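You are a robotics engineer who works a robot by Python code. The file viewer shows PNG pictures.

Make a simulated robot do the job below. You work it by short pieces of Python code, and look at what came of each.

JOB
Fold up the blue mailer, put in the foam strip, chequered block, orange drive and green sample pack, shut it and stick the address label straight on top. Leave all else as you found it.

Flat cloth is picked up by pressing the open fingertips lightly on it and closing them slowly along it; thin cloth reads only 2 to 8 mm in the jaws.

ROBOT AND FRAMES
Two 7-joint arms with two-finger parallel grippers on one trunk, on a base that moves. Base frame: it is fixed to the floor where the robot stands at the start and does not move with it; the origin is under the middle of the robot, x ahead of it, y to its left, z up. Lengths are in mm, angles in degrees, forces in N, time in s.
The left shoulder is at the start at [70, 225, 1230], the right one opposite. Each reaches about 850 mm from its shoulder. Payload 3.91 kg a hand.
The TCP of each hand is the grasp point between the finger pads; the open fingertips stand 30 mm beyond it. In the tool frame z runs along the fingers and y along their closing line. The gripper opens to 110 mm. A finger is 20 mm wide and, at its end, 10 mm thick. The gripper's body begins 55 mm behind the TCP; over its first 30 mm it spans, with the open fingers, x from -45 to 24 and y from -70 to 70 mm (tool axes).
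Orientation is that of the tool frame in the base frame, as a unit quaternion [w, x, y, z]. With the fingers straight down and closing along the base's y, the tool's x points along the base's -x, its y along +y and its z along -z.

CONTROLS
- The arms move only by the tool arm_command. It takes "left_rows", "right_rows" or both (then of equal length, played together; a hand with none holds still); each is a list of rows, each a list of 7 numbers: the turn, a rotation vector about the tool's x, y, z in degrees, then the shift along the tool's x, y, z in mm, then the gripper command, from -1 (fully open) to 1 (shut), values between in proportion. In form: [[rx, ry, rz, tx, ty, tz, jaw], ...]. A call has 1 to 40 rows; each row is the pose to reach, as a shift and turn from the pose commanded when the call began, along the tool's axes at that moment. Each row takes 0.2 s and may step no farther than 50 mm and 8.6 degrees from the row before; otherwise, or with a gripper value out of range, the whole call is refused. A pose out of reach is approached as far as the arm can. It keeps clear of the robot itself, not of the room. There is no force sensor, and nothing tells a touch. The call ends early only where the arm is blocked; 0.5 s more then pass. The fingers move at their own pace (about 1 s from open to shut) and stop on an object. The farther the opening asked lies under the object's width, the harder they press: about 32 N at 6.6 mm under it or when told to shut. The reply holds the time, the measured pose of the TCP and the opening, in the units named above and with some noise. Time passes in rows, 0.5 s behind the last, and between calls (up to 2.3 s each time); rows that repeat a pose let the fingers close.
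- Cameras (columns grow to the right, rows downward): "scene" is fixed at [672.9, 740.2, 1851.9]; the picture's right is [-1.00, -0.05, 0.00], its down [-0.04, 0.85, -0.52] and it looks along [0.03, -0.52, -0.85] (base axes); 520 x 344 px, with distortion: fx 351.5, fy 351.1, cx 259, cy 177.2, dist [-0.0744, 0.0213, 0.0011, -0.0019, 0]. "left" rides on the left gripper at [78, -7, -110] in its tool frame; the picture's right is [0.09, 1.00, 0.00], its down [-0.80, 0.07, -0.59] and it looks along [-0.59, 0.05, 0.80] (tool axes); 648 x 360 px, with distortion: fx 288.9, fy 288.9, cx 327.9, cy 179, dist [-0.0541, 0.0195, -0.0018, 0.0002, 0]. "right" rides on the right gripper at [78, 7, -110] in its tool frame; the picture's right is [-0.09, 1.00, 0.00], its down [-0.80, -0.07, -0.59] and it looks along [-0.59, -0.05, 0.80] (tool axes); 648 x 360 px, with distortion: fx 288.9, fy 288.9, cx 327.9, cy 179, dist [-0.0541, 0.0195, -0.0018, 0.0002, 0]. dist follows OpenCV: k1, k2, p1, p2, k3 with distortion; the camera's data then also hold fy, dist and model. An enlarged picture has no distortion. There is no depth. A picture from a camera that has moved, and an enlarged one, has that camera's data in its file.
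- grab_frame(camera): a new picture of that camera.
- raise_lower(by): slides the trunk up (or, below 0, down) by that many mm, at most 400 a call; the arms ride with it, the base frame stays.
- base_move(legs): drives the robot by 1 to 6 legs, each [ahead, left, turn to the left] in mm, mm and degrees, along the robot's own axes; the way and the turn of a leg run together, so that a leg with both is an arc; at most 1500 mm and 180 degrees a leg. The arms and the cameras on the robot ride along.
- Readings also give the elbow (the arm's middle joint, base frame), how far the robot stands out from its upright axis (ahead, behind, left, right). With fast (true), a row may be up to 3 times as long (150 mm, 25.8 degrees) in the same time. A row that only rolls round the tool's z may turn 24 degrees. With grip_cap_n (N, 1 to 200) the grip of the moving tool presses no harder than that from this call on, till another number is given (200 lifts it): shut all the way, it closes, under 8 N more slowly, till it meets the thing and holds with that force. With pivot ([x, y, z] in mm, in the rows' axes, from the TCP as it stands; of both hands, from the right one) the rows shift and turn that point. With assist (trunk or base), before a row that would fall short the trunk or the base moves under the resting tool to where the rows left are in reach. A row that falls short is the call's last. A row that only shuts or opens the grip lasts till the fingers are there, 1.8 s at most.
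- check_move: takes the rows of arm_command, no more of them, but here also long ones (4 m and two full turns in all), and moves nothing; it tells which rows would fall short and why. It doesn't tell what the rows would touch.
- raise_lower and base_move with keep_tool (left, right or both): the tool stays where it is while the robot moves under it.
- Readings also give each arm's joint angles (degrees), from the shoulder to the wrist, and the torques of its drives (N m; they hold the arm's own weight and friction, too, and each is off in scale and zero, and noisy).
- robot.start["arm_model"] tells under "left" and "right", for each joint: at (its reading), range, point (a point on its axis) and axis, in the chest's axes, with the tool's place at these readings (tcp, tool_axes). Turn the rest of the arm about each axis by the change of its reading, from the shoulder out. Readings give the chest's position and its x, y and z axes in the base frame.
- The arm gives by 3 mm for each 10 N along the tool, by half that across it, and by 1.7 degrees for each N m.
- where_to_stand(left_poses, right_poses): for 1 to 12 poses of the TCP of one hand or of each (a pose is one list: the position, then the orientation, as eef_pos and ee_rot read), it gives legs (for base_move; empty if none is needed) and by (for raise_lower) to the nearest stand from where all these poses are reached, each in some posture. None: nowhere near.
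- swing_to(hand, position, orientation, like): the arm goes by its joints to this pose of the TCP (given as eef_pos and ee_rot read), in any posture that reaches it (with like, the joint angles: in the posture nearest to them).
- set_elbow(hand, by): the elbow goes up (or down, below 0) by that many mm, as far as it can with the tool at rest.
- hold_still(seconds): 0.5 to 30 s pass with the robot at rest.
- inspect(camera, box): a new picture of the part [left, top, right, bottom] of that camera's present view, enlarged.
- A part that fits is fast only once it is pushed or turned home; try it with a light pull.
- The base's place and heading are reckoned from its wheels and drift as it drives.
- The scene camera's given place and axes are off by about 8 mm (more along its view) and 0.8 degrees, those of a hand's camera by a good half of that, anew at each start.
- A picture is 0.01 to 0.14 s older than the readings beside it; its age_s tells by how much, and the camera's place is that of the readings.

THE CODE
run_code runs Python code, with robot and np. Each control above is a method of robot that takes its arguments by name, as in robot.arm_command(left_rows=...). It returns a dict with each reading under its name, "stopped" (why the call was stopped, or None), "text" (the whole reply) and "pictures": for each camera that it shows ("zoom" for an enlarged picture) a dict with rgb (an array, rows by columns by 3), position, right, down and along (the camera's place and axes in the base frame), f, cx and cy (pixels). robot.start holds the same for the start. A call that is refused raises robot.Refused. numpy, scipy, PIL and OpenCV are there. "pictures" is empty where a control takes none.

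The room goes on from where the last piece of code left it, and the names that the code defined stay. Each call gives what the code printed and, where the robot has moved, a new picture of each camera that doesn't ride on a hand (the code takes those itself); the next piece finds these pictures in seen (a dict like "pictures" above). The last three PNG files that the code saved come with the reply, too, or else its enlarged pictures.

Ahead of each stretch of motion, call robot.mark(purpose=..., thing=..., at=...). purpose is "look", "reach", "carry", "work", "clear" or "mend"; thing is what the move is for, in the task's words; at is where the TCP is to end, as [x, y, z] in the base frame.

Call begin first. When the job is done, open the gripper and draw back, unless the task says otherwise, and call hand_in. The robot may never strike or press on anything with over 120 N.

Request:
begin()

```text
The code runs in /workdir/runs/start0.
t: 0.0
left_eef_pos: [472.1, 299.7, 1064.5]
left_ee_rot: [0.0, 0.0, 1.0, 0.0]
left_gripper_width: 110.0
left_joint angles: [-37.2, 133.9, 36.9, 105.7, -70.9, 29.5, 138.1]
left_joint torques: [14.31, 5.83, 5.63, -3.96, 0.03, 0.0, -0.03]
left_elbow: [212.8, 432.6, 1394.4]
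right_eef_pos: [298.0, -73.5, 1146.4]
right_ee_rot: [0.0, 0.001, 1.0, 0.0]
right_gripper_width: 110.1
right_joint angles: [149.8, 31.5, -106.4, 133.3, -64.4, 47.2, -164.5]
right_joint torques: [7.73, 0.24, 4.48, -5.77, 0.17, 0.06, 0.02]
right_elbow: [207.1, -363.7, 1455.7]
trunk travel left (down, up): [-725.0, 215.0]
robot x, y, heading: [3.0, -1.2, -0.1]
stands out: [525.0, 265.0, 515.0, 434.0]
chest position: [2.6, 1.3, 1230.9]
chest axes: [[1.0, 0.0, -0.0033], [0.0, 1.0, -0.0008], [0.0033, 0.0008, 1.0]]
at 0 s; pictures: scene
```

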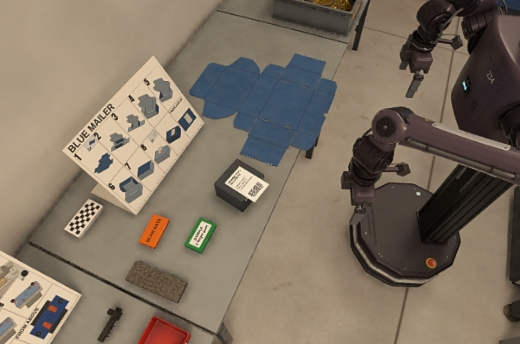

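```python
from PIL import Image
import cv2, json
print(robot.start.keys())
print(robot.start['text'])
print(robot.start['arm_model'])
for k,v in robot.start['pictures'].items():
    print(k,{a:b for a,b in v.items() if a!='rgb'})
r=robot.inspect(camera='scene',box=[55,50,215,220])
Image.fromarray(r['pictures']['zoom']['rgb']).save('card.png')
print({a:b for a,b in r['pictures']['zoom'].items() if a!='rgb'}, r['pictures']['zoom']['rgb'].shape)
r=robot.inspect(camera='scene',box=[180,40,345,175])
Image.fromarray(r['pictures']['zoom']['rgb']).save('box.png')
r=robot.inspect(camera='scene',box=[55,150,285,315])
Image.fromarray(r['pictures']['zoom']['rgb']).save('items.png')
```

```text
dict_keys(['stopped', 'text', 't', 'left_eef_pos', 'left_ee_rot', 'left_gripper_width', 'left_joint angles', 'left_joint torques', 'left_elbow', 'right_eef_pos', 'right_ee_rot', 'right_gripper_width', 'right_joint angles', 'right_joint torques', 'right_elbow', 'trunk travel left (down, up)', 'robot x, y, heading', 'stands out', 'chest position', 'chest axes', 'pictures', 'arm_model'])
t: 0.0
left_eef_pos: [472.1, 299.7, 1064.5]
left_ee_rot: [0.0, 0.0, 1.0, 0.0]
left_gripper_width: 110.0
left_joint angles: [-37.2, 133.9, 36.9, 105.7, -70.9, 29.5, 138.1]
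left_joint torques: [14.31, 5.83, 5.63, -3.96, 0.03, 0.0, -0.03]
left_elbow: [212.8, 432.6, 1394.4]
right_eef_pos: [298.0, -73.5, 1146.4]
right_ee_rot: [0.0, 0.001, 1.0, 0.0]
right_gripper_width: 110.1
right_joint angles: [149.8, 31.5, -106.4, 133.3, -64.4, 47.2, -164.5]
right_joint torques: [7.73, 0.24, 4.48, -5.77, 0.17, 0.06, 0.02]
right_elbow: [207.1, -363.7, 1455.7]
trunk travel left (down, up): [-725.0, 215.0]
robot x, y, heading: [3.0, -1.2, -0.1]
stands out: [525.0, 265.0, 515.0, 434.0]
chest position: [2.6, 1.3, 1230.9]
chest axes: [[1.0, 0.0, -0.0033], [0.0, 1.0, -0.0008], [0.0033, 0.0008, 1.0]]
{'left': {'at': [-37.2, 133.93, 36.92, 105.71, -70.87, 29.51, 138.15], 'range': [[-66.0, 170.0], [-23.0, 147.0], [-147.0, 147.0], [2.0, 144.0], [-84.0, 84.0], [-115.0, 115.0], [-172.0, 172.0]], 'point': [[65.9, 154.0, 0.5], [65.9, 224.0, 0.6], [103.5, 288.8, 50.5], [209.2, 431.6, 164.2], [436.4, 273.4, 94.0], [464.4, 298.1, 29.0], [464.7, 298.1, -26.0]], 'axis': [[0.0, -1.0, -0.0008], [0.7985, 0.0005, -0.6019], [-0.4176, -0.7197, -0.5546], [0.1331, 0.5553, -0.8209], [-0.6454, -0.5801, -0.497], [-0.667, 0.745, -0.0034], [-0.0061, -0.0009, 1.0]], 'slides': [False, False, False, False, False, False, False], 'tcp': [465.5, 298.2, -161.0], 'tool_axes': [[-1.0, 0.0003, -0.0061], [0.0003, 1.0, 0.0009], [0.0061, 0.0009, -1.0]]}, 'right': {'at': [149.8, 31.55, -106.4, 133.34, -64.37, 47.22, -164.48], 'range': [[-66.0, 170.0], [-23.0, 147.0], [-147.0, 147.0], [2.0, 144.0], [-84.0, 84.0], [-115.0, 115.0], [-172.0, 172.0]], 'point': [[65.9, -156.0, 0.3], [65.9, -226.0, 0.2], [104.3, -273.1, 66.6], [203.7, -366.8, 227.4], [236.0, -91.3, 158.9], [289.4, -76.6, 108.3], [289.7, -76.5, 53.3]], 'axis': [[0.0, -1.0, -0.0008], [0.8659, 0.0004, -0.5002], [0.4263, -0.5238, 0.7376], [-0.7569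, 0.2401, 0.6079], [0.6501, 0.18, 0.7383], [-0.2663, 0.9639, -0.0005], [0.0062, 0.0012, -1.0]], 'slides': [False, False, False, False, False, False, False], 'tcp': [290.6, -76.3, -81.7], 'tool_axes': [[-1.0, 0.0013, -0.0062], [0.0013, 1.0, 0.0012], [0.0062, 0.0012, -1.0]]}}
scene {'position': array([ 672.9,  740.2, 1851.9]), 'right': array([-0.9988, -0.0488,  0.    ]), 'down': array([-0.0416,  0.8523, -0.5214]), 'along': array([ 0.0254, -0.5208, -0.8533]), 'f': 351.5, 'cx': 259.0, 'cy': 177.2, 'fy': 351.1, 'dist': array([-0.0744,  0.0213,  0.0011, -0.0019,  0.    ]), 'model': 'radial', 'age_s': 0.098}
right {'position': array([ 220.5,  -67.2, 1256.9]), 'right': array([ 0.0889,  0.996 , -0.002 ]), 'down': array([ 0.8014, -0.0703,  0.594 ]), 'along': array([ 0.5916, -0.0543, -0.8044]), 'f': 288.9, 'cx': 327.9, 'cy': 179.0, 'fy': 288.9, 'dist': array([-0.0541,  0.0195, -0.0018,  0.0002,  0.    ]), 'model': 'radial', 'age_s': 0.037}
left {'position': array([ 394. ,  294.5, 1175.1]), 'right': array([-8.740e-02,  9.961e-01,  4.000e-04]), 'down': array([0.8016, 0.0701, 0.5937]), 'along': array([ 0.5914,  0.0523, -0.8047]), 'f': 288.9, 'cx': 327.9, 'cy': 179.0, 'fy': 288.9, 'dist': array([-0.0541,  0.0195, -0.0018,  0.0002,  0.    ]), 'model': 'radial', 'age_s': 0.023}
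{'position': array([ 672.9,  740.2, 1851.9]), 'right': array([-0.9988, -0.0488,  0.    ]), 'down': array([-0.0416,  0.8523, -0.5214]), 'along': array([ 0.0254, -0.5208, -0.8533]), 'f': 695.7, 'cx': 511.2, 'cy': 260.1, 'age_s': 0.098} (347, 520, 3)
at 0 s; pictures: card.png, box.png, items.png
```

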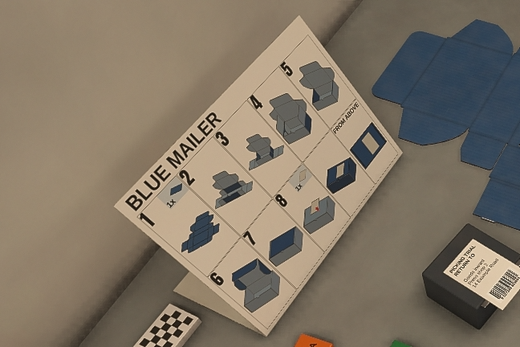

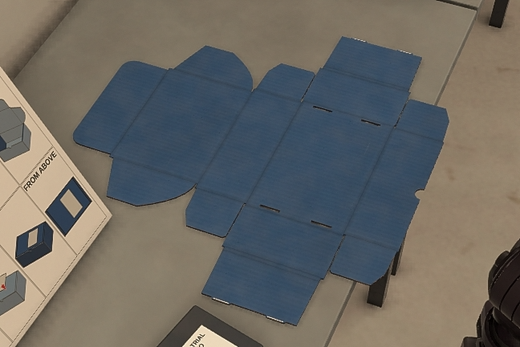

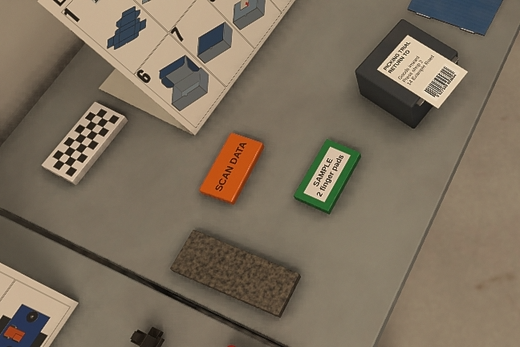

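```python
for c in ['left','right']:
    r=robot.grab_frame(camera=c)
    Image.fromarray(r['pictures'][c]['rgb']).resize((1296,720),Image.LANCZOS).save(c+'.png')
r=robot.inspect(camera='scene',box=[90,75,205,200])
Image.fromarray(r['pictures']['zoom']['rgb']).resize((1300,868),Image.LANCZOS).save('card.png')
```

```text
at 0 s; pictures: left.png, right.png, card.png
```

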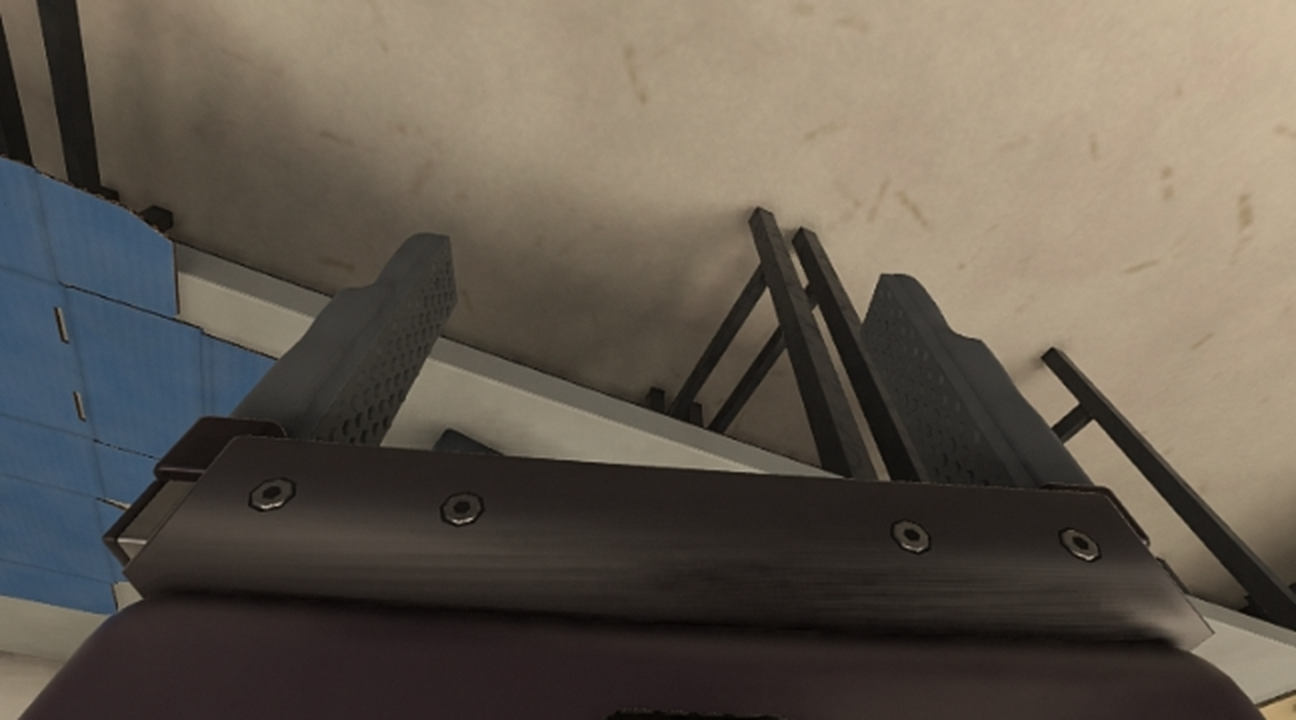

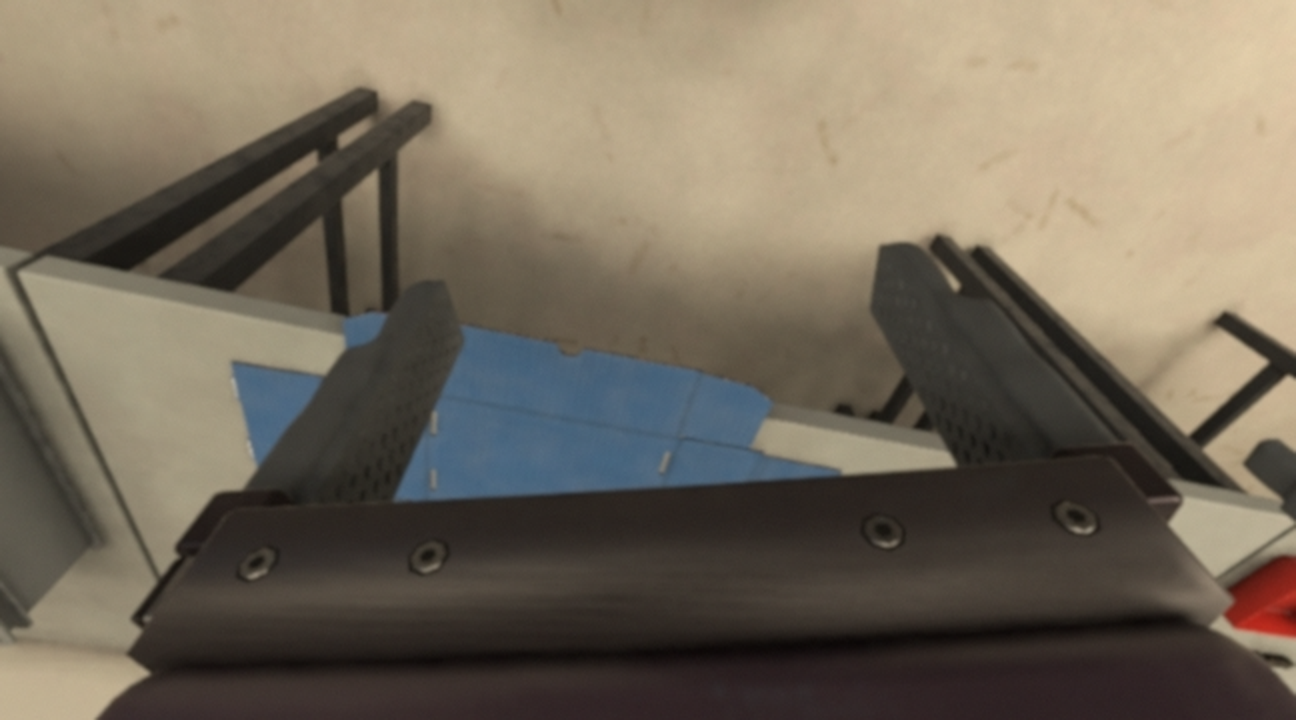

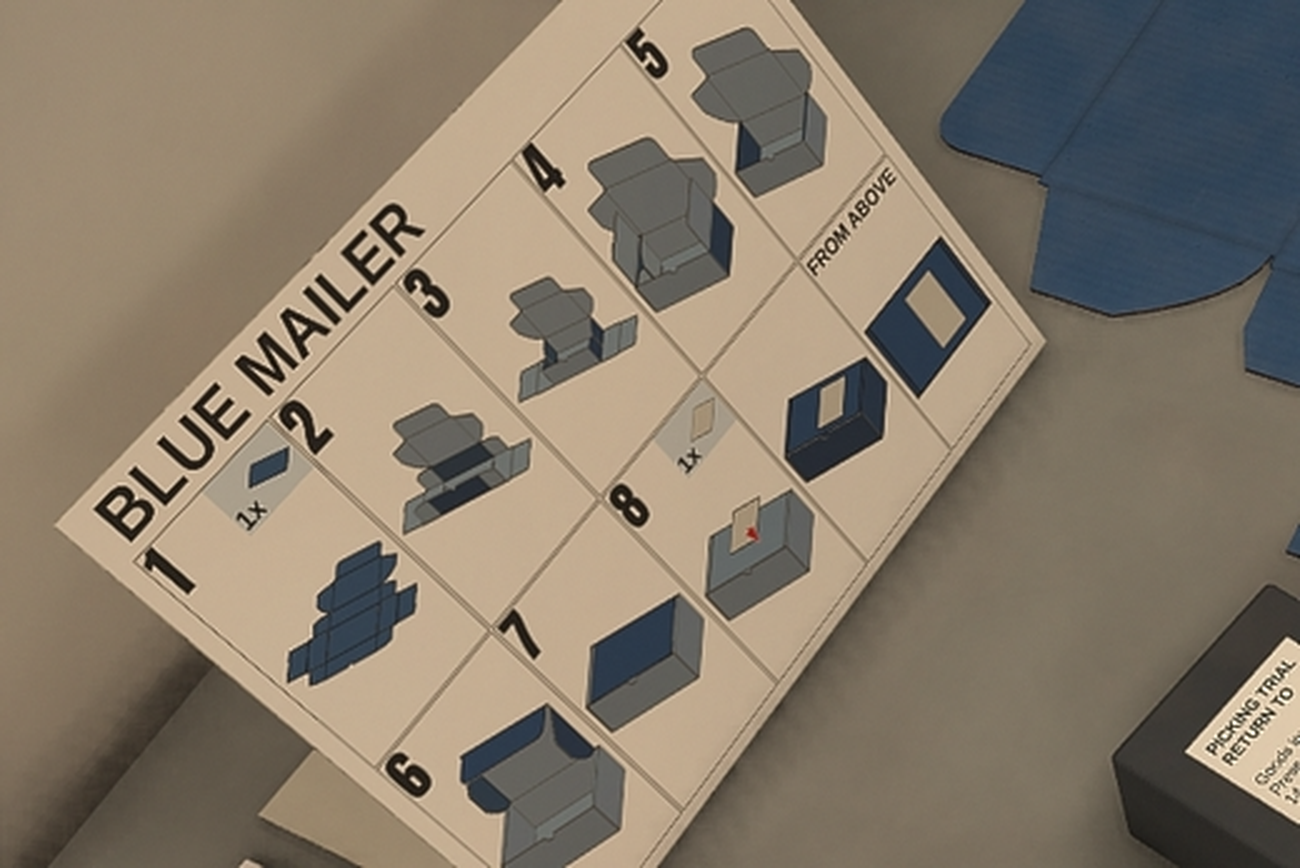

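```python
def zoom(cam,box):
    r=robot.inspect(camera=cam,box=[int(b) for b in box]); return r['pictures']['zoom']
def cam_ray(p,u,v):
    fx=p['f']; fy=p.get('fy',fx)
    if 'dist' in p:
        K=np.array([[fx,0,p['cx']],[0,fy,p['cy']],[0,0,1.]])
        x,y=cv2.undistortPoints(np.array([[[u,v]]],float),K,np.array(p['dist'],float))[0,0]
    else:
        x=(u-p['cx'])/fx; y=(v-p['cy'])/fy
    d=np.array(p['along'])+x*np.array(p['right'])+y*np.array(p['down'])
    return np.array(p['position'],float),d/np.linalg.norm(d)
def on_z(p,u,v,z):
    o,d=cam_ray(p,u,v); return o+d*(z-o[2])/d[2]
def proj(p,X):
    X=np.atleast_2d(np.array(X,float))-np.array(p['position'])
    c=np.stack([X@p['right'],X@p['down'],X@p['along']],1)
    x=c[:,0]/c[:,2]; y=c[:,1]/c[:,2]
    if 'dist' in p:
        k1,k2,p1,p2,k3=p['dist']; r2=x*x+y*y; q=1+k1*r2+k2*r2**2+k3*r2**3
        x,y=x*q+2*p1*x*y+p2*(r2+2*x*x), y*q+p1*(r2+2*y*y)+2*p2*x*y
    return np.stack([p['f']*x+p['cx'],p.get('fy',p['f'])*y+p['cy']],1)
def mosaic(cam,box,S=6,tile=(86,57)):
    # virtual undistorted view assembled from enlarged tiles
    tiles=[]
    l,t,rr,b=box
    y=t
    while y<b:
        x=l
        while x<rr:
            W,H=(520,344) if cam=='scene' else (648,360)
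            x0=min(x,W-tile[0]); y0=min(y,H-tile[1])
            tiles.append(zoom(cam,[x0,y0,x0+tile[0],y0+tile[1]])); x+=tile[0]-12
        y+=tile[1]-10
    return tiles
def render(tiles,P):
    # P: HxWx3 world points
    H,W,_=P.shape; acc=np.zeros((H,W,3)); w=np.zeros((H,W))
    for t in tiles:
        uv=proj(t,P.reshape(-1,3)).reshape(H,W,2).astype(np.float32)
        h_,w_=t['rgb'].shape[:2]
        m=np.clip(np.minimum(np.minimum(uv[...,0]-1,w_-2-uv[...,0]),np.minimum(uv[...,1]-1,h_-2-uv[...,1])),0,30)
        im=cv2.remap(t['rgb'],uv[...,0],uv[...,1],cv2.INTER_CUBIC)
        acc+=im*m[...,None]; w+=m
    return (acc/np.maximum(w,1e-6)[...,None]).clip(0,255).astype(np.uint8)
ct=mosaic('scene',[58,52,208,218])
print(len(ct), ct[0]['f'], ct[0]['rgb'].shape)
S0=robot.start['pictures']['scene']
cs=[(62,150),(152,56),(204,123),(136,215)]
pts=np.array([on_z(S0,u,v,0) for u,v in cs])
uvn=proj({k:v for k,v in S0.items() if k not in('dist',)},pts)
Hm=cv2.getPerspectiveTransform(np.float32([[0,0],[1500,0],[1500,1060],[0,1060]]),np.float32(pts[:,:2]))
gx,gy=np.meshgrid(np.arange(1500),np.arange(1060))
q=cv2.perspectiveTransform(np.stack([gx,gy],-1).astype(np.float32),Hm)
P=np.concatenate([q,np.zeros((1060,1500,1))],-1)
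Image.fromarray(render(ct,P)).save('card.png')
```

```text
12 2013.8 (347, 520, 3)
at 0 s; pictures: card.png
```

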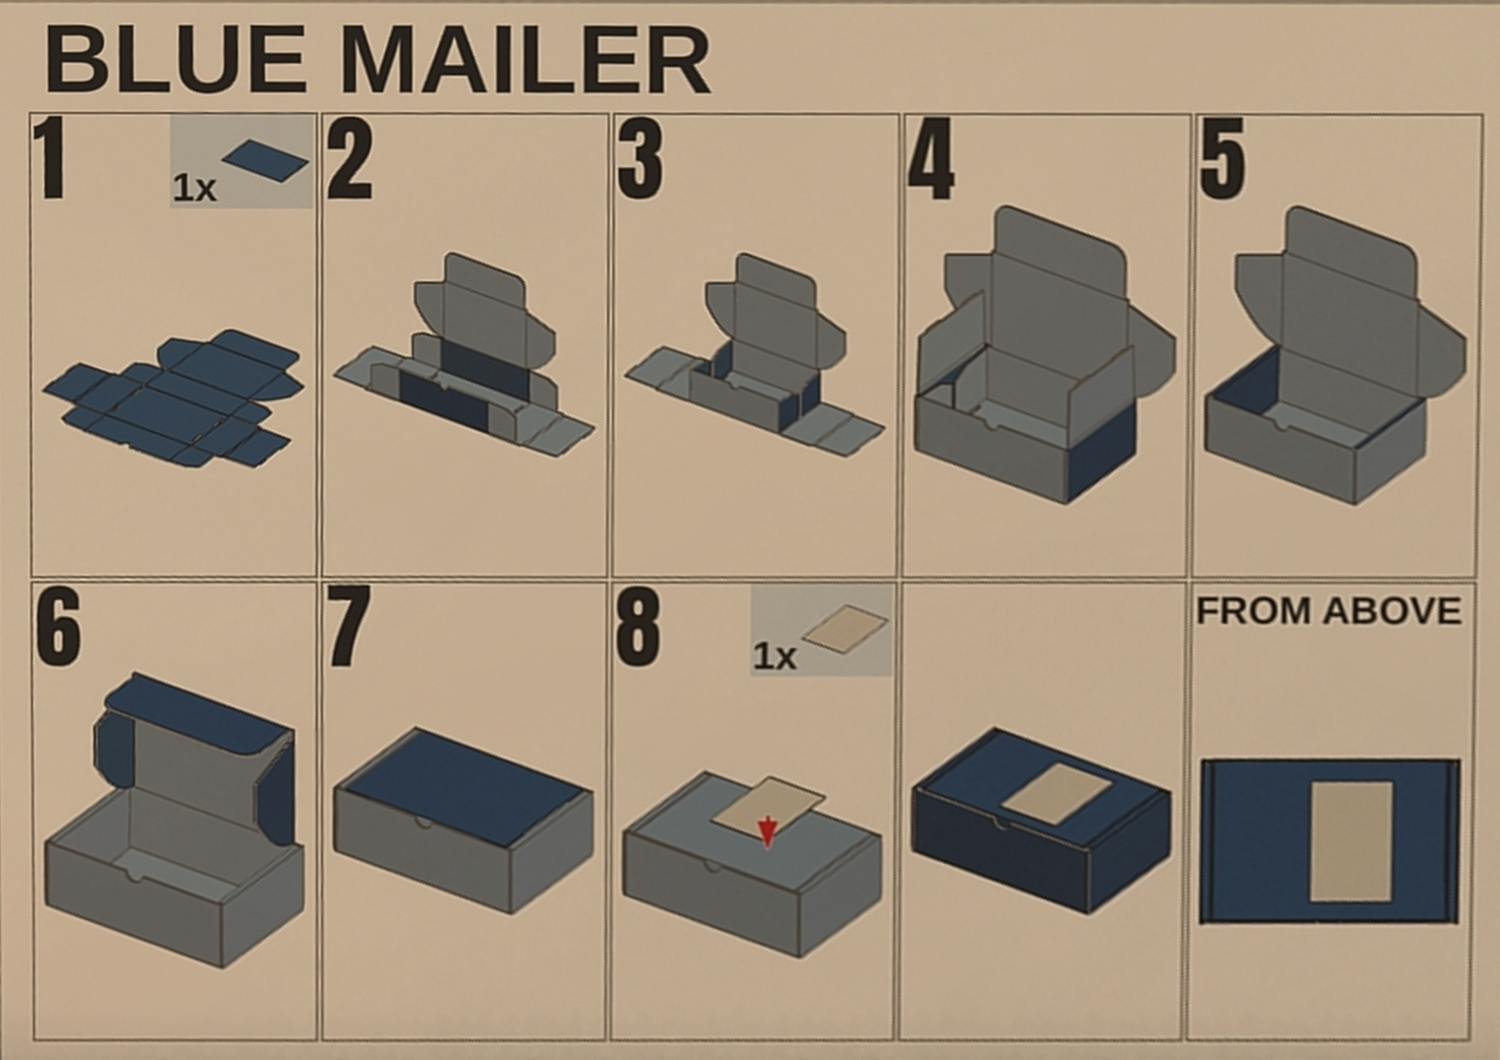

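```python
bt=mosaic('scene',[180,40,345,175])
lt=[zoom('left',[0,60,108,170]),zoom('left',[0,130,108,240]),zoom('left',[0,200,108,310])]
rt=[zoom('right',[100,140,260,260]),zoom('right',[200,150,340,260]),zoom('right',[300,160,440,260])]
print([t['rgb'].shape for t in lt+rt],[t['f'] for t in lt+rt])
def grid(x0,x1,y0,y1,z,s):
    # image with +x up, +y left
    xs=np.arange(x1,x0,-s); ys=np.arange(y1,y0,-s)
    Y,X=np.meshgrid(ys,xs); return np.stack([X,Y,np.full_like(X,z,dtype=float)],-1)
Image.fromarray(np.vstack([t['rgb'] for t in lt])).save('left.png')
Image.fromarray(np.vstack([t['rgb'] for t in rt])).save('right.png')
def tri(obs):
    A=np.zeros((3,3)); b=np.zeros(3)
    for p,u,v in obs:
        o,d=cam_ray(p,u,v); M=np.eye(3)-np.outer(d,d); A+=M; b+=M@o
    X=np.linalg.solve(A,b)
    return X,[np.linalg.norm(np.cross(X-cam_ray(p,u,v)[0],cam_ray(p,u,v)[1])).round(1) for p,u,v in obs]
R0=robot.start['pictures']['right']; L0=robot.start['pictures']['left']
zb=zoom('scene',[180,40,345,175])
print(tri([(zb,417,194),(R0,285,177)]))
print(tri([(zb,321,224),(R0,333,231),(L0,30.5,162)]))
print(tri([(zb,371,123),(R0,217,211)]))
print(tri([(zb,422,57),(R0,116.5,181)]))
```

```text
[(359, 648, 3), (359, 648, 3), (359, 648, 3), (359, 648, 3), (359, 648, 3), (359, 648, 3)] [909.6, 907.0, 900.9, 838.8, 930.5, 1025.3]
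(array([ 478.89428688, -151.23617964,  875.91515223]), [np.float64(13.5), np.float64(13.5)])
(array([621.96290114, -84.65084456, 868.84623206]), [np.float64(11.2), np.float64(11.6), np.float64(8.8)])
(array([ 540.0937526 , -283.49710412,  882.40992495]), [np.float64(10.4), np.float64(10.4)])
(array([ 455.48697766, -418.26065589,  895.99523199]), [np.float64(8.4), np.float64(8.4)])
at 0 s; pictures: left.png, right.png
```

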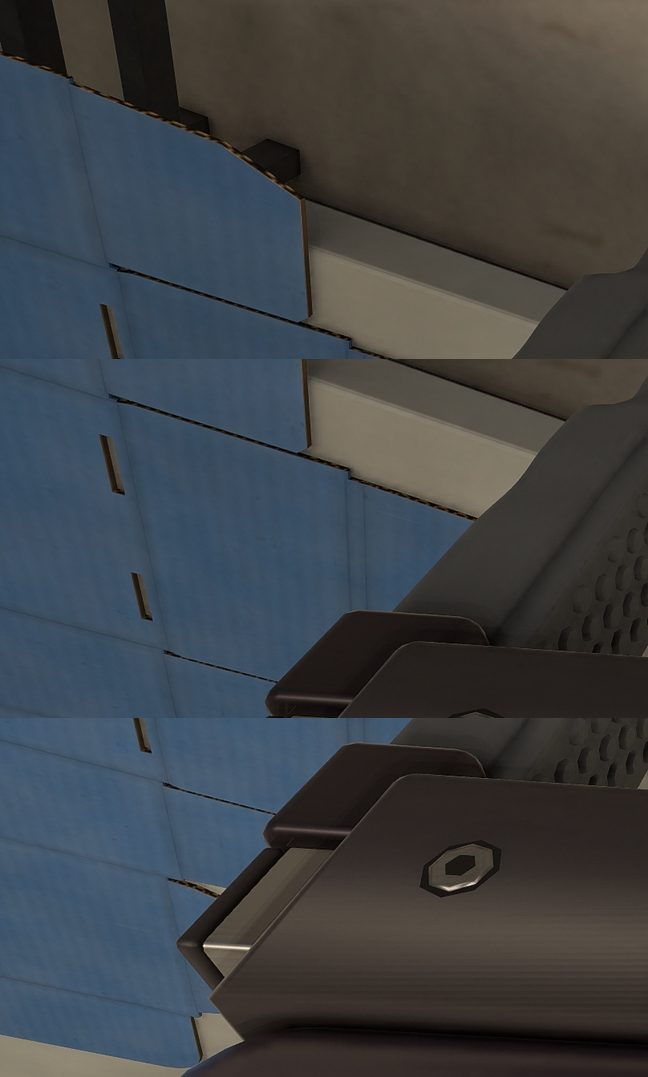

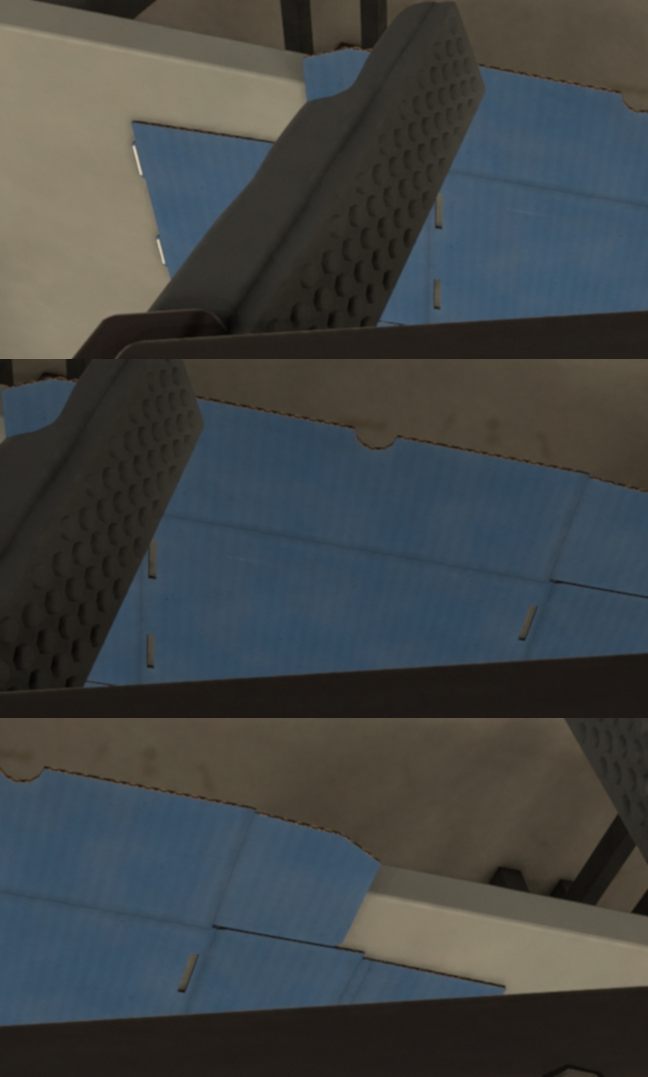

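```python
print(tri([(rt[2],188,255),(lt[0],110,332)]))
print(tri([(rt[2],215,209),(lt[0],112,265)]))
print(tri([(rt[2],381,143),(lt[0],303,198)]))
print(tri([(rt[2],364,234),(lt[0],351,338)]))
print(tri([(rt[2],255,91),(lt[0],72,78)]))
def draw_grid(im,x0,x1,y0,y1,s,step=50):
    im=im.copy()
    for x in np.arange(np.ceil(x0/step)*step,x1,step):
        r=int((x1-x)/s); cv2.line(im,(0,r),(12,r),(255,255,0),1); cv2.putText(im,str(int(x)),(14,r+4),0,0.4,(255,255,0),1)
        for y in np.arange(np.ceil(y0/step)*step,y1,step):
            cv2.circle(im,(int((y1-y)/s),r),1,(255,255,0),-1)
    for y in np.arange(np.ceil(y0/step)*step,y1,step):
        c=int((y1-y)/s); cv2.line(im,(c,0),(c,12),(255,255,0),1); cv2.putText(im,str(int(y)),(c-12,24),0,0.4,(255,255,0),1)
    return im
g=(420,1000,-500,120)
Image.fromarray(draw_grid(render(bt,grid(*g,875,0.5)),*g,0.5)).save('top.png')
st=mosaic('scene',[0,0,400,344],tile=(130,86))
g=(350,1300,-800,800)
Image.fromarray(draw_grid(render(st,grid(*g,875,1.0)),*g,1.0,100)).save('table.png')
```

```text
(array([640.36472076, -96.09462661, 856.40262496]), [np.float64(3.9), np.float64(3.9)])
(array([607.29989138, -78.79936746, 855.4780011 ]), [np.float64(3.8), np.float64(3.8)])
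(array([570.45096094,   9.04670156, 854.04074845]), [np.float64(3.0), np.float64(3.0)])
(array([635.98638809,   1.71372029, 853.66218089]), [np.float64(3.3), np.float64(3.3)])
(array([530.80119037, -53.8618488 , 853.52870456]), [np.float64(3.5), np.float64(3.5)])
at 0 s; pictures: top.png, table.png
```

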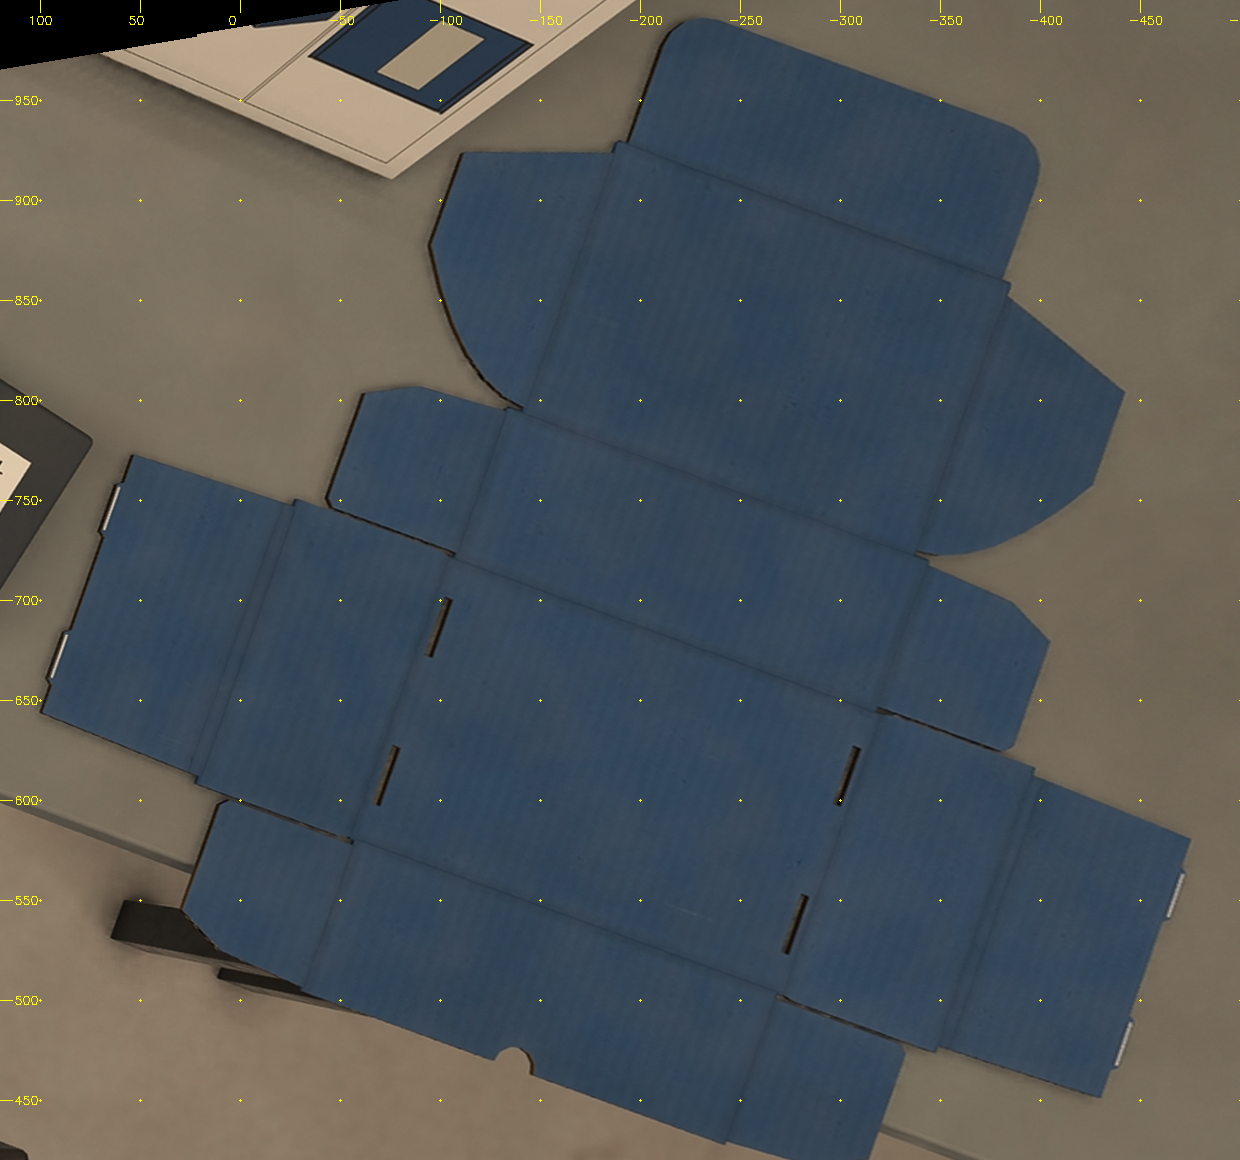

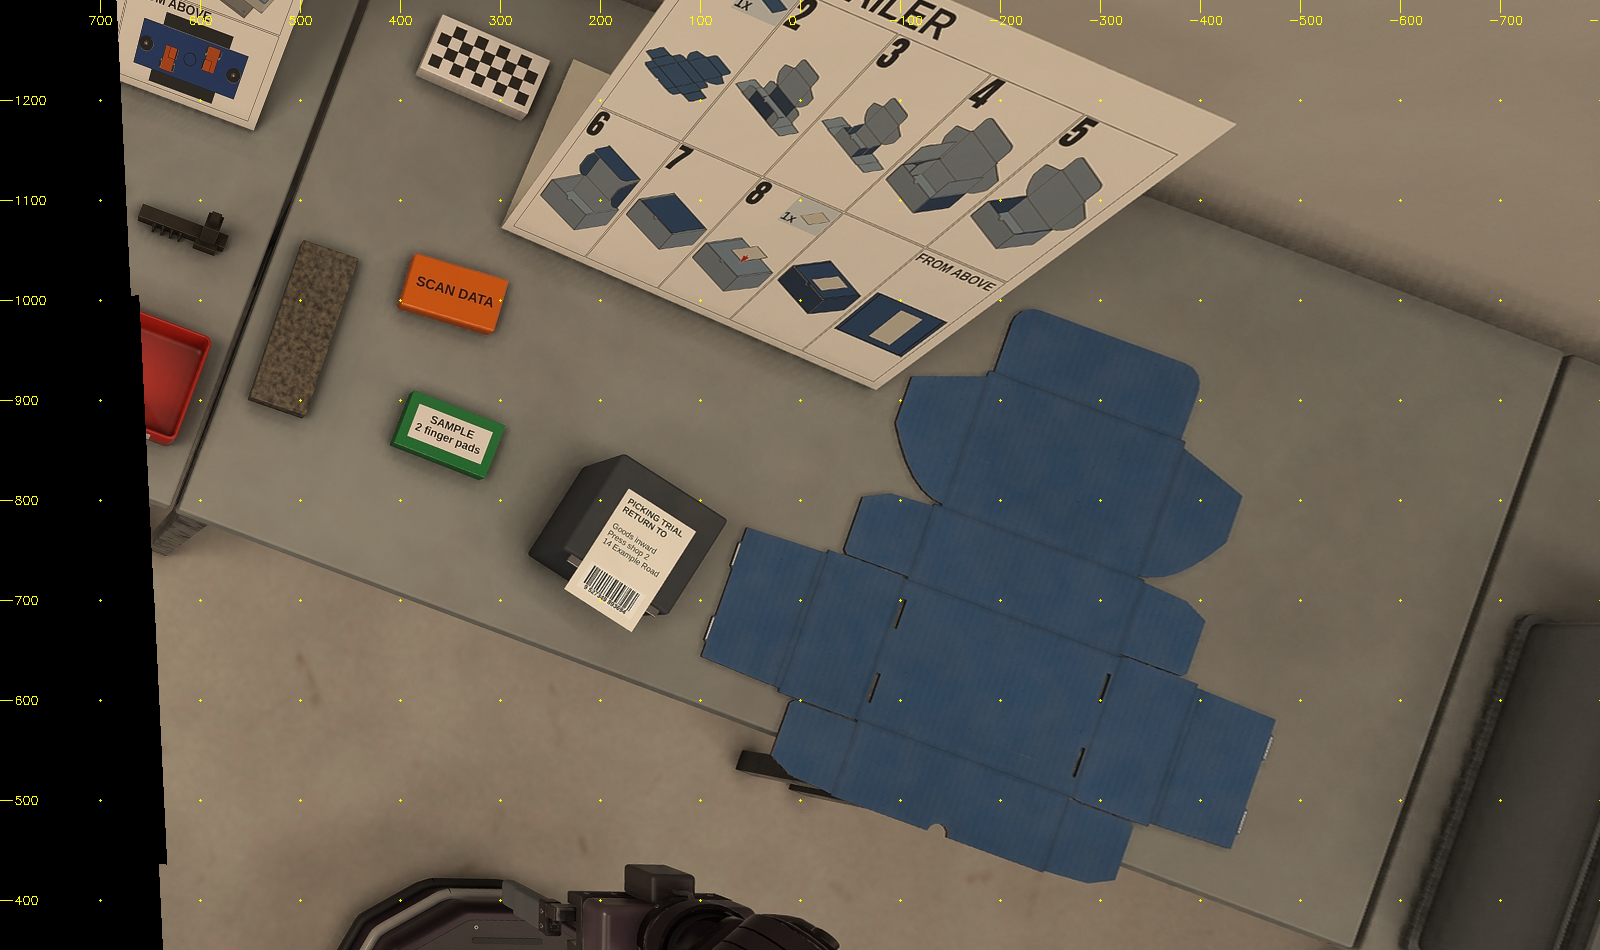

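```python
import time
from scipy.spatial.transform import Rotation as Rot, Slerp
def Rz(d): return Rot.from_euler('z',d,degrees=True).as_matrix()
def Rx(d): return Rot.from_euler('x',d,degrees=True).as_matrix()
def Ry(d): return Rot.from_euler('y',d,degrees=True).as_matrix()
sp=[(439,628),(388,776),(848,776),(796,924)]
W=np.array([[1000-r*0.5,120-c*0.5,875] for c,r in sp]); o=S0['position']
W=o+(W-o)*((855-o[2])/(875-o[2]))
print(W, W.mean(0))
d=(W[0]+W[1]-W[2]-W[3])/2; yaw=np.degrees(np.arctan2(d[1],d[0]))-90; print(yaw,np.linalg.norm(d))
C0=W.mean(0)
def gridF(O,yaw,u0,u1,v0,v1,z,s):
    G=grid(u0,u1,v0,v1,z,s); return G@Rz(yaw).T+O
g=(-180,400,-310,310)
Image.fromarray(draw_grid(render(st+bt,gridF(C0,yaw,*g,0,0.5)),*g,0.5)).save('top.png')
a=zoom('left',[150,100,260,230]); b=zoom('left',[420,120,560,250]); c=zoom('scene',[335,150,400,230]); d=zoom('scene',[390,30,455,105])
Image.fromarray(np.hstack([a['rgb'],b['rgb']])).save('f1.png')
Image.fromarray(np.hstack([c['rgb'],d['rgb']])).resize((1560,520),Image.LANCZOS).save('f2.png')
```

```text
[[ 686.26819531 -116.69111475  855.        ]
 [ 610.75319889  -90.66905517  855.        ]
 [ 610.75319889 -325.37782782  855.        ]
 [ 535.23820248 -298.84553178  855.        ]] [ 610.75319889 -207.89588238  855.        ]
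-19.91550756062405 221.68952255752745
at 0 s; pictures: top.png, f1.png, f2.png
```

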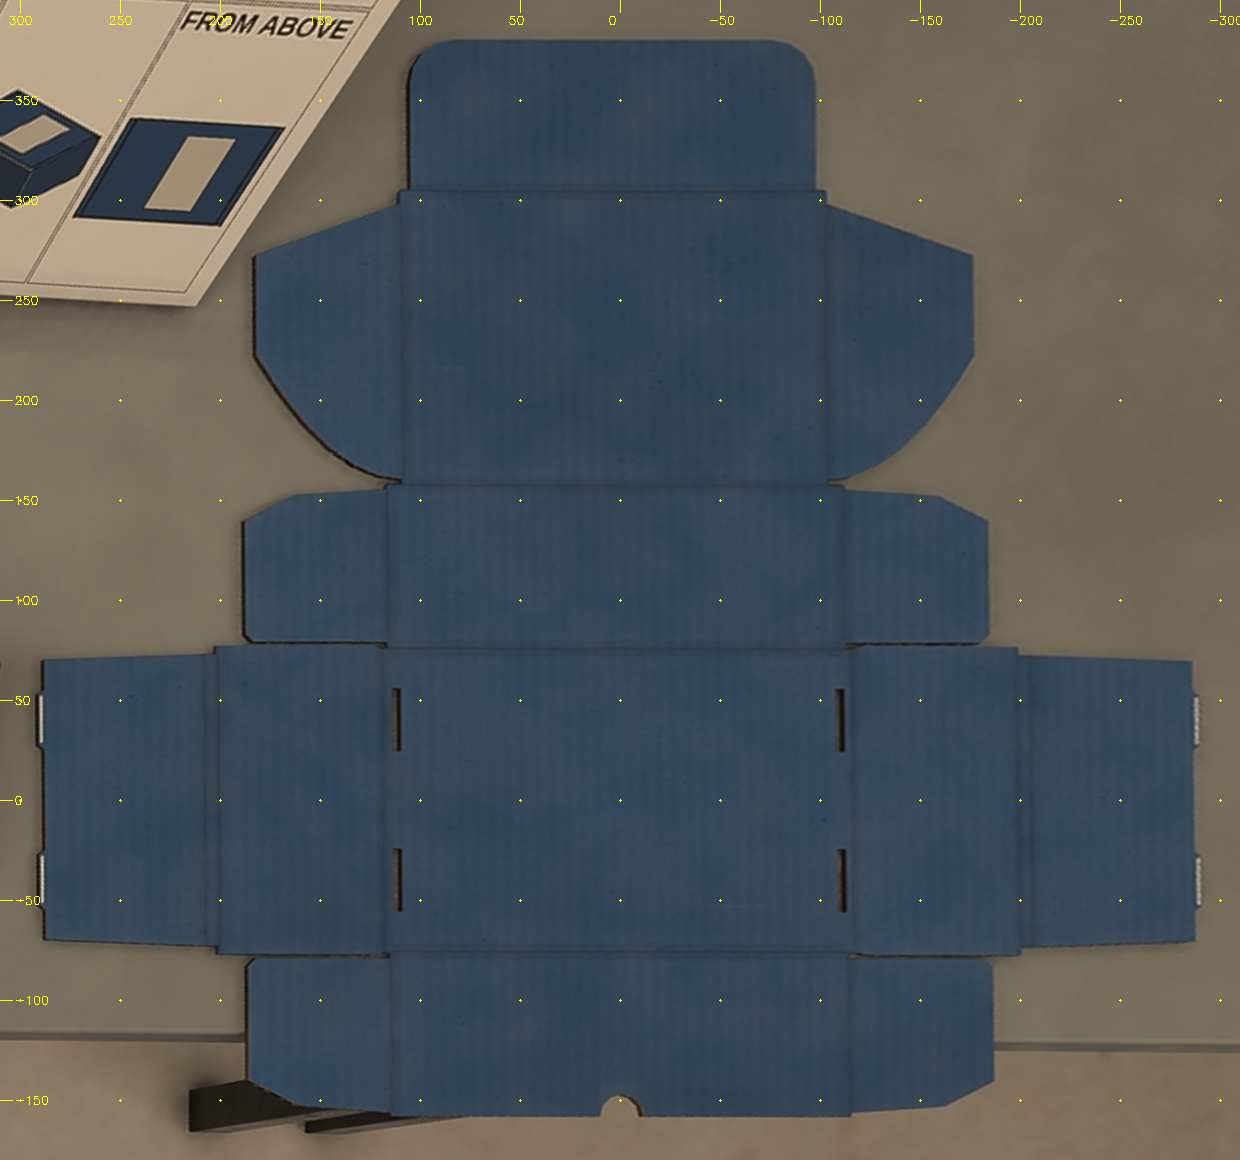

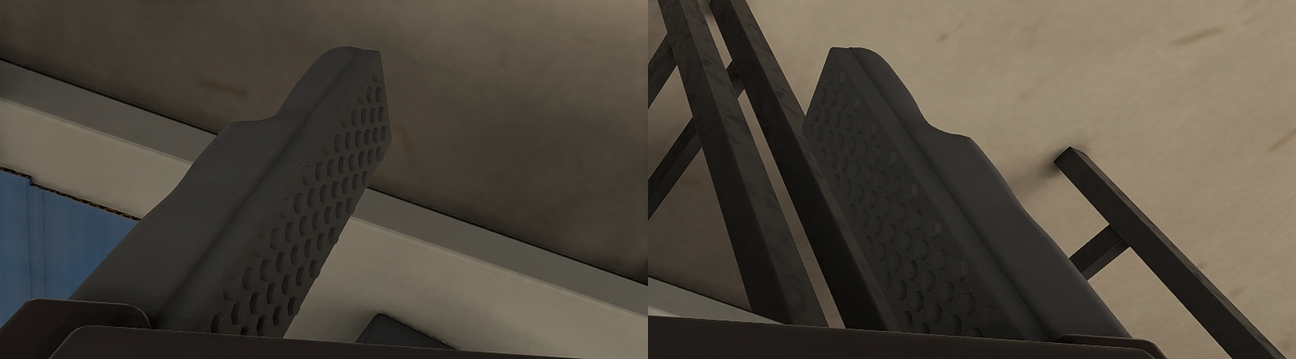

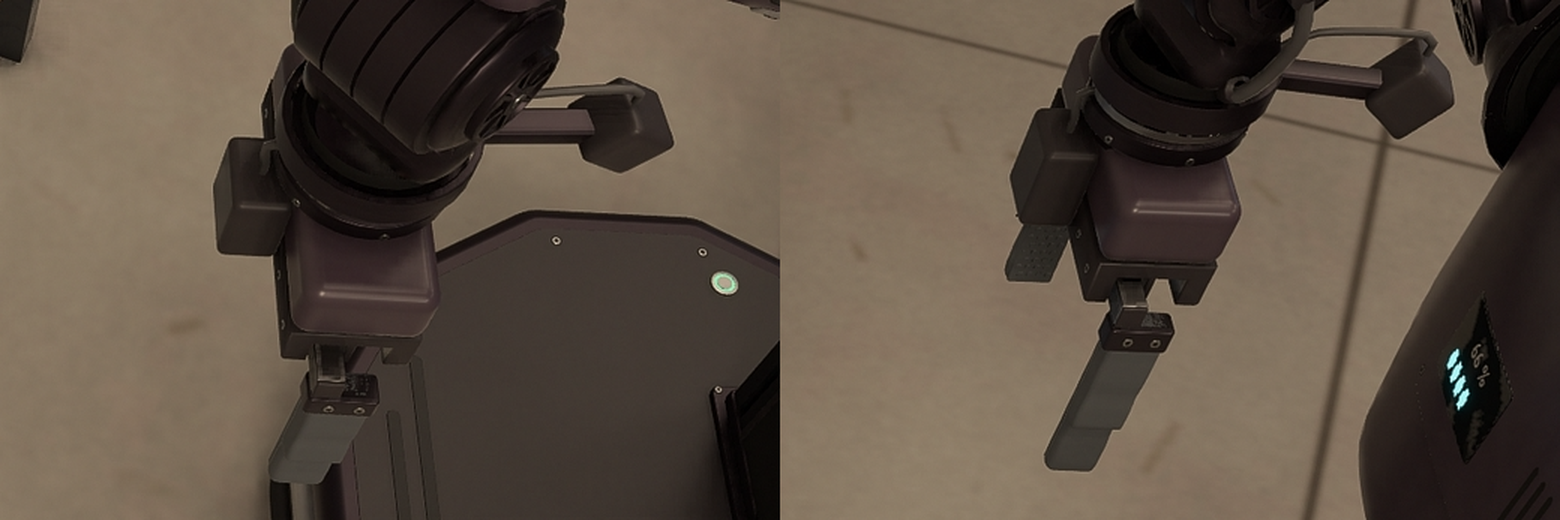

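```python
AM=robot.start['arm_model']
def rotm(a,t):
    a=np.array(a,float); a=a/np.linalg.norm(a); K=np.array([[0,-a[2],a[1]],[a[2],0,-a[0]],[-a[1],a[0],0]])
    return np.eye(3)+np.sin(t)*K+(1-np.cos(t))*K@K
AMn={h:dict(at=np.array(m['at']),rng=np.array(m['range']),pt=np.array(m['point']),ax=np.array(m['axis'])/np.linalg.norm(m['axis'],axis=1)[:,None],tcp=np.array(m['tcp']),R=Rot.from_matrix(np.array(m['tool_axes']).T).as_matrix()) for h,m in AM.items()}
def fk(h,q,full=False):
    m=AMn[h]; R=np.eye(3); t=np.zeros(3); P=[];A=[]
    for i in range(7):
        P.append(R@m['pt'][i]+t); A.append(R@m['ax'][i])
        Ri=rotm(m['ax'][i],np.radians(q[i]-m['at'][i])); ti=m['pt'][i]-Ri@m['pt'][i]
        t=R@ti+t; R=R@Ri
    p=R@m['tcp']+t; Rt=R@m['R']
    return (p,Rt,np.array(P),np.array(A)) if full else (p,Rt)
def ik(h,p,R,q0,it=60,center=0.0):
    m=AMn[h]; q=np.array(q0,float); lo,hi=m['rng'].T
    for k in range(it):
        pc,Rc,P,A=fk(h,q,True)
        e=np.r_[(p-pc)/200,Rot.from_matrix(R@Rc.T).as_rotvec()]
        if np.linalg.norm(e)<2e-4 and (center==0 or k>8): break
        J=np.vstack([np.cross(A,pc-P).T/200,A.T])
        w=np.ones(7)
        x=(q-(lo+hi)/2)/((hi-lo)/2)
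        for _ in range(3):
            Jw=J*w; Ji=Jw.T@np.linalg.inv(Jw@Jw.T+1e-3*np.eye(6))
            dq=w*(Ji@e)
            if center and k<it-10: dq+=w*((np.eye(7)-Ji@Jw)@(-center*x**7*w))
            qn=q+np.degrees(dq)
            bad=((qn<lo)|(qn>hi))&(w>0)
            if not bad.any(): break
            w[bad]=0
        s=min(1,20/max(1e-9,np.abs(np.degrees(dq)).max()))
        q=np.clip(q+np.degrees(dq)*s,lo,hi)
    pc,Rc=fk(h,q)
    return q,np.linalg.norm(p-pc)+200*np.linalg.norm(Rot.from_matrix(R@Rc.T).as_rotvec())
DOWN=np.diag([-1.,1,-1])
def ori(yaw=0,fwd=0,left=0):
    # fingers down, turned by yaw about z (0: camera towards robot), then finger direction tipped forward / to the left
    return Rx(left)@Ry(-fwd)@Rz(yaw)@DOWN
rng=np.random.default_rng(0)
def sols(h,p,R,n=14):
    out=[]; lo,hi=AMn[h]['rng'].T
    for i in range(n):
        q,e=ik(h,p,R,rng.uniform(lo,hi),it=70,center=0.3)
        if e<1 and not any(np.abs(q-o).max()<25 for o in out): out.append(q)
    return out
for h in ['left','right']:
    P=fk(h,AMn[h]['at'],True)[2]; print(np.linalg.norm(P[3]-P[1]),np.linalg.norm(P[5]-P[3]))
D=470; Hc=1230-852
def chest(u,v,z): return np.array([D+u,v,z-Hc])
for name,h,p,R in [('R base y0','right',chest(0,-40,33),ori(0)),('R base y90','right',chest(0,-40,33),ori(90)),('R base y-90','right',chest(0,-40,33),ori(-90)),
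   ('L base y0','left',chest(0,40,33),ori(0)),('L base -90','left',chest(0,40,33),ori(-90)),('L front','left',chest(-160,60,10),ori(-90,45)),
   ('R lid','right',chest(200,-130,30),ori(0,0,50)),('R lid90','right',chest(200,-130,30),ori(90,0,50)),('R side','right',chest(-120,-300,10),ori(0,0,45)),('L side','left',chest(-120,300,10),ori(0,0,-45))]:
    print(name)
    for q in sols(h,p,R): print('   ',q.round(0),fk(h,q,True)[2][3].round(0))
```

```text
300.66195303030946 318.16399859192114
300.72133279832343 325.18508575886443
R base y0
R base y90
    [ 100.   13. -119.   90.  -64.   10.   77.] [ 360. -276.   41.]
R base y-90
    [  97.   14. -115.   89.  -67.    7. -105.] [ 360. -282.   28.]
L base y0
    [  90.   17. -105.   87.  -75.    1.  161.] [359. 292.  -5.]
L base -90
    [  17.   -4.  -28.   97.   10. -114.  -72.] [ 169.  192. -280.]
L front
    [ -32.    8.  -55.  129.   68.  -34. -119.] [ -81.  252. -260.]
R lid
    [  77.   12. -118.   19.  -33.   69.  132.] [ 354. -270.  -73.]
R lid90
    [  78.   14. -119.   23.  -28.   68.   46.] [ 353. -281.  -69.]
R side
    [-47. 106.   2. 107. -21.  39. 122.] [ 142. -514.   45.]
    [ 42.  86. -72. 105. -48.  33. 109.] [  97. -524.  -25.]
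L side
    [-47. 106.   2. 107. -21.  39. 121.] [142. 512.  45.]
    [ 62.  86. -94. 105. -46.  34. 109.] [100. 522. -18.]
    [ -5.  78. -17. 103. -62.  28. 102.] [ 80. 516. -68.]
at 0 s; pictures: none, as the robot has not moved
```

```python
def margin(h,q):
    lo,hi=AMn[h]['rng'].T; return np.minimum(q-lo,hi-q)
def best(h,p,R,seeds):
    b=(-1,None)
    for s in seeds:
        for j7 in (-90,90):
            s=np.array(s,float); s[6]=j7
            q,e=ik(h,p,R,s,it=40,center=0.5)
            if e<1:
                m=margin(h,q).min()
                if m>b[0]: b=(m,q)
    return b
seeds=[[-37,134,37,105,-70,29,138],[100,35,-106,110,-64,47,0],[20,60,-40,100,-40,20,0]]
keys=[('base y0',(0,40,33),ori(0)),('base-90',(0,40,33),ori(-90)),('front',(-160,60,10),ori(-90,45)),('fwall',(-76,0,70),ori(-90)),('fover',(-40,60,70),ori(-90,-25)),
 ('lid',(200,130,30),ori(0,0,-50)),('lid90',(200,130,30),ori(-90,0,-50)),('back',(90,60,110),ori(-90,0,-50)),('side',(-120,300,10),ori(0,0,-45)),('side2',(-65,100,50),ori(0)),('side2b',(-65,100,50),ori(180))]
t0=time.time()
print(' '*10,[k[0] for k in keys])
for D in (430,480,530):
  for up in (0,100,200):
    Hc=1230-852+up
    res=[best('left',chest(*p),R,seeds) for n,p,R in keys]
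    print(D,up,[int(r[0]) for r in res])
    if D==480:
        for k,r in zip(keys,res):
            if r[1] is not None: print('      ',k[0],r[1].round(0))
print(time.time()-t0)
```

```text
['base y0', 'base-90', 'front', 'fwall', 'fover', 'lid', 'lid90', 'back', 'side', 'side2', 'side2b']
430 0 [4, 18, -1, 19, 15, 31, 39, 45, 32, -1, 18]
430 100 [9, 19, -1, 18, 15, 14, 17, 45, 42, 10, 19]
430 200 [15, 23, 27, 22, 15, -1, -1, 43, 46, 14, 23]
480 0 [9, 17, -1, 18, 13, 11, 15, 44, 38, 5, 17]
       base y0 [  90.   16. -106.   85.  -75.    1.  159.]
       base-90 [  97.   14. -116.   87.  -66.    8.   74.]
       fwall [ 105.   10. -115.  103.  -65.   10.   91.]
       fover [ 104.    8. -125.   79.  -70.   43.   66.]
       lid [  75.    9. -123.   13.  -19.   74.  145.]
       lid90 [  76.   12. -125.   18.  -13.   72.   60.]
       back [  86.   39. -100.   79.  -40.   35.   52.]
       side [  72.   85. -103.  103.  -46.   35.  110.]
       side2 [  94.   31. -108.  108.  -74.   -1.  166.]
       side2b [ 102.   28. -117.  109.  -66.    4.  -11.]
480 100 [10, 19, -1, 19, 13, -1, -1, 44, 44, 11, 19]
       base y0 [ 71.  14. -97.  72. -73. -14. 147.]
       base-90 [  80.   12. -112.   74.  -64.   -3.   64.]
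       fwall [  87.    9. -115.   92.  -65.   -4.   83.]
       fover [  88.    5. -123.   66.  -71.   33.   59.]
       back [  75.   33. -102.   68.  -34.   36.   45.]
       side [  56.   73. -102.   89.  -34.   35.  106.]
       side2 [  73.   30. -100.   96.  -73.  -16.  155.]
       side2b [  83.   28. -113.   98.  -65.  -10.  -20.]
480 200 [18, 24, 33, 20, 11, -1, -1, 41, 46, 15, 23]
       base y0 [ 54.   8. -85.  52. -66. -27. 126.]
       base-90 [ 26.   2. -31.  57. -54. -72. -10.]
       front [-14.  19. -61.  90.  50. -29. -69.]
       fwall [  68.    9. -109.   76.  -63.  -16.   68.]
       fover [  71.   -3. -122.   40.  -73.   28.   46.]
       back [  65.   23. -105.   48.  -28.   41.   39.]
       side [  44.   58. -101.   68.  -26.   40.  103.]
       side2 [ 50.  27. -84.  79. -69. -32. 135.]
       side2b [  64.   25. -106.   82.  -60.  -19.  -35.]
530 0 [9, 17, 2, 17, 11, -1, -1, 42, 35, 10, 17]
530 100 [11, 18, 25, 19, 10, -1, -1, 42, 45, 11, 19]
530 200 [21, 22, 39, 20, -1, -1, -1, 17, 46, 17, 23]
26.097888708114624
at 0 s; pictures: none, as the robot has not moved
```

```python
robot.mark(purpose='reach',thing='blue mailer',at=[560,-160,1000])
r=robot.raise_lower(by=100)
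r=robot.base_move(legs=[[190,-15,-20]])
print(r['text'])
last=r
fr={c:robot.grab_frame(camera=c)['pictures'][c] for c in ['left','right']}
Image.fromarray(np.vstack([fr['left']['rgb'],fr['right']['rgb']])).resize((1296,1440),Image.LANCZOS).save('hands.png')
```

```text
t: 4.2
left_eef_pos: [727.5, 76.5, 1164.0]
left_ee_rot: [-0.002, 0.17, 0.985, -0.001]
left_gripper_width: 110.0
left_joint angles: [-37.0, 134.1, 37.0, 105.5, -71.1, 29.9, 138.0]
left_joint torques: [14.79, 5.62, 5.42, -3.96, -0.07, -0.04, 0.02]
left_elbow: [523.9, 287.4, 1490.6]
right_eef_pos: [439.1, -216.8, 1245.4]
right_ee_rot: [-0.002, 0.171, 0.985, -0.001]
right_gripper_width: 110.1
right_joint angles: [150.2, 31.5, -106.4, 133.0, -64.5, 47.8, -164.8]
right_joint torques: [8.44, 0.52, 4.85, -5.58, 0.28, 0.16, 0.05]
right_elbow: [254.7, -461.0, 1553.6]
trunk travel left (down, up): [-822.0, 118.0]
robot x, y, heading: [181.8, -46.7, -19.7]
stands out: [528.0, 265.0, 514.0, 434.0]
chest position: [186.5, -47.7, 1326.7]
chest axes: [[0.942, -0.3355, -0.0049], [0.3355, 0.942, -0.0004], [0.0048, -0.0012, 1.0]]
at 4 s; pictures: scene, hands.png
```

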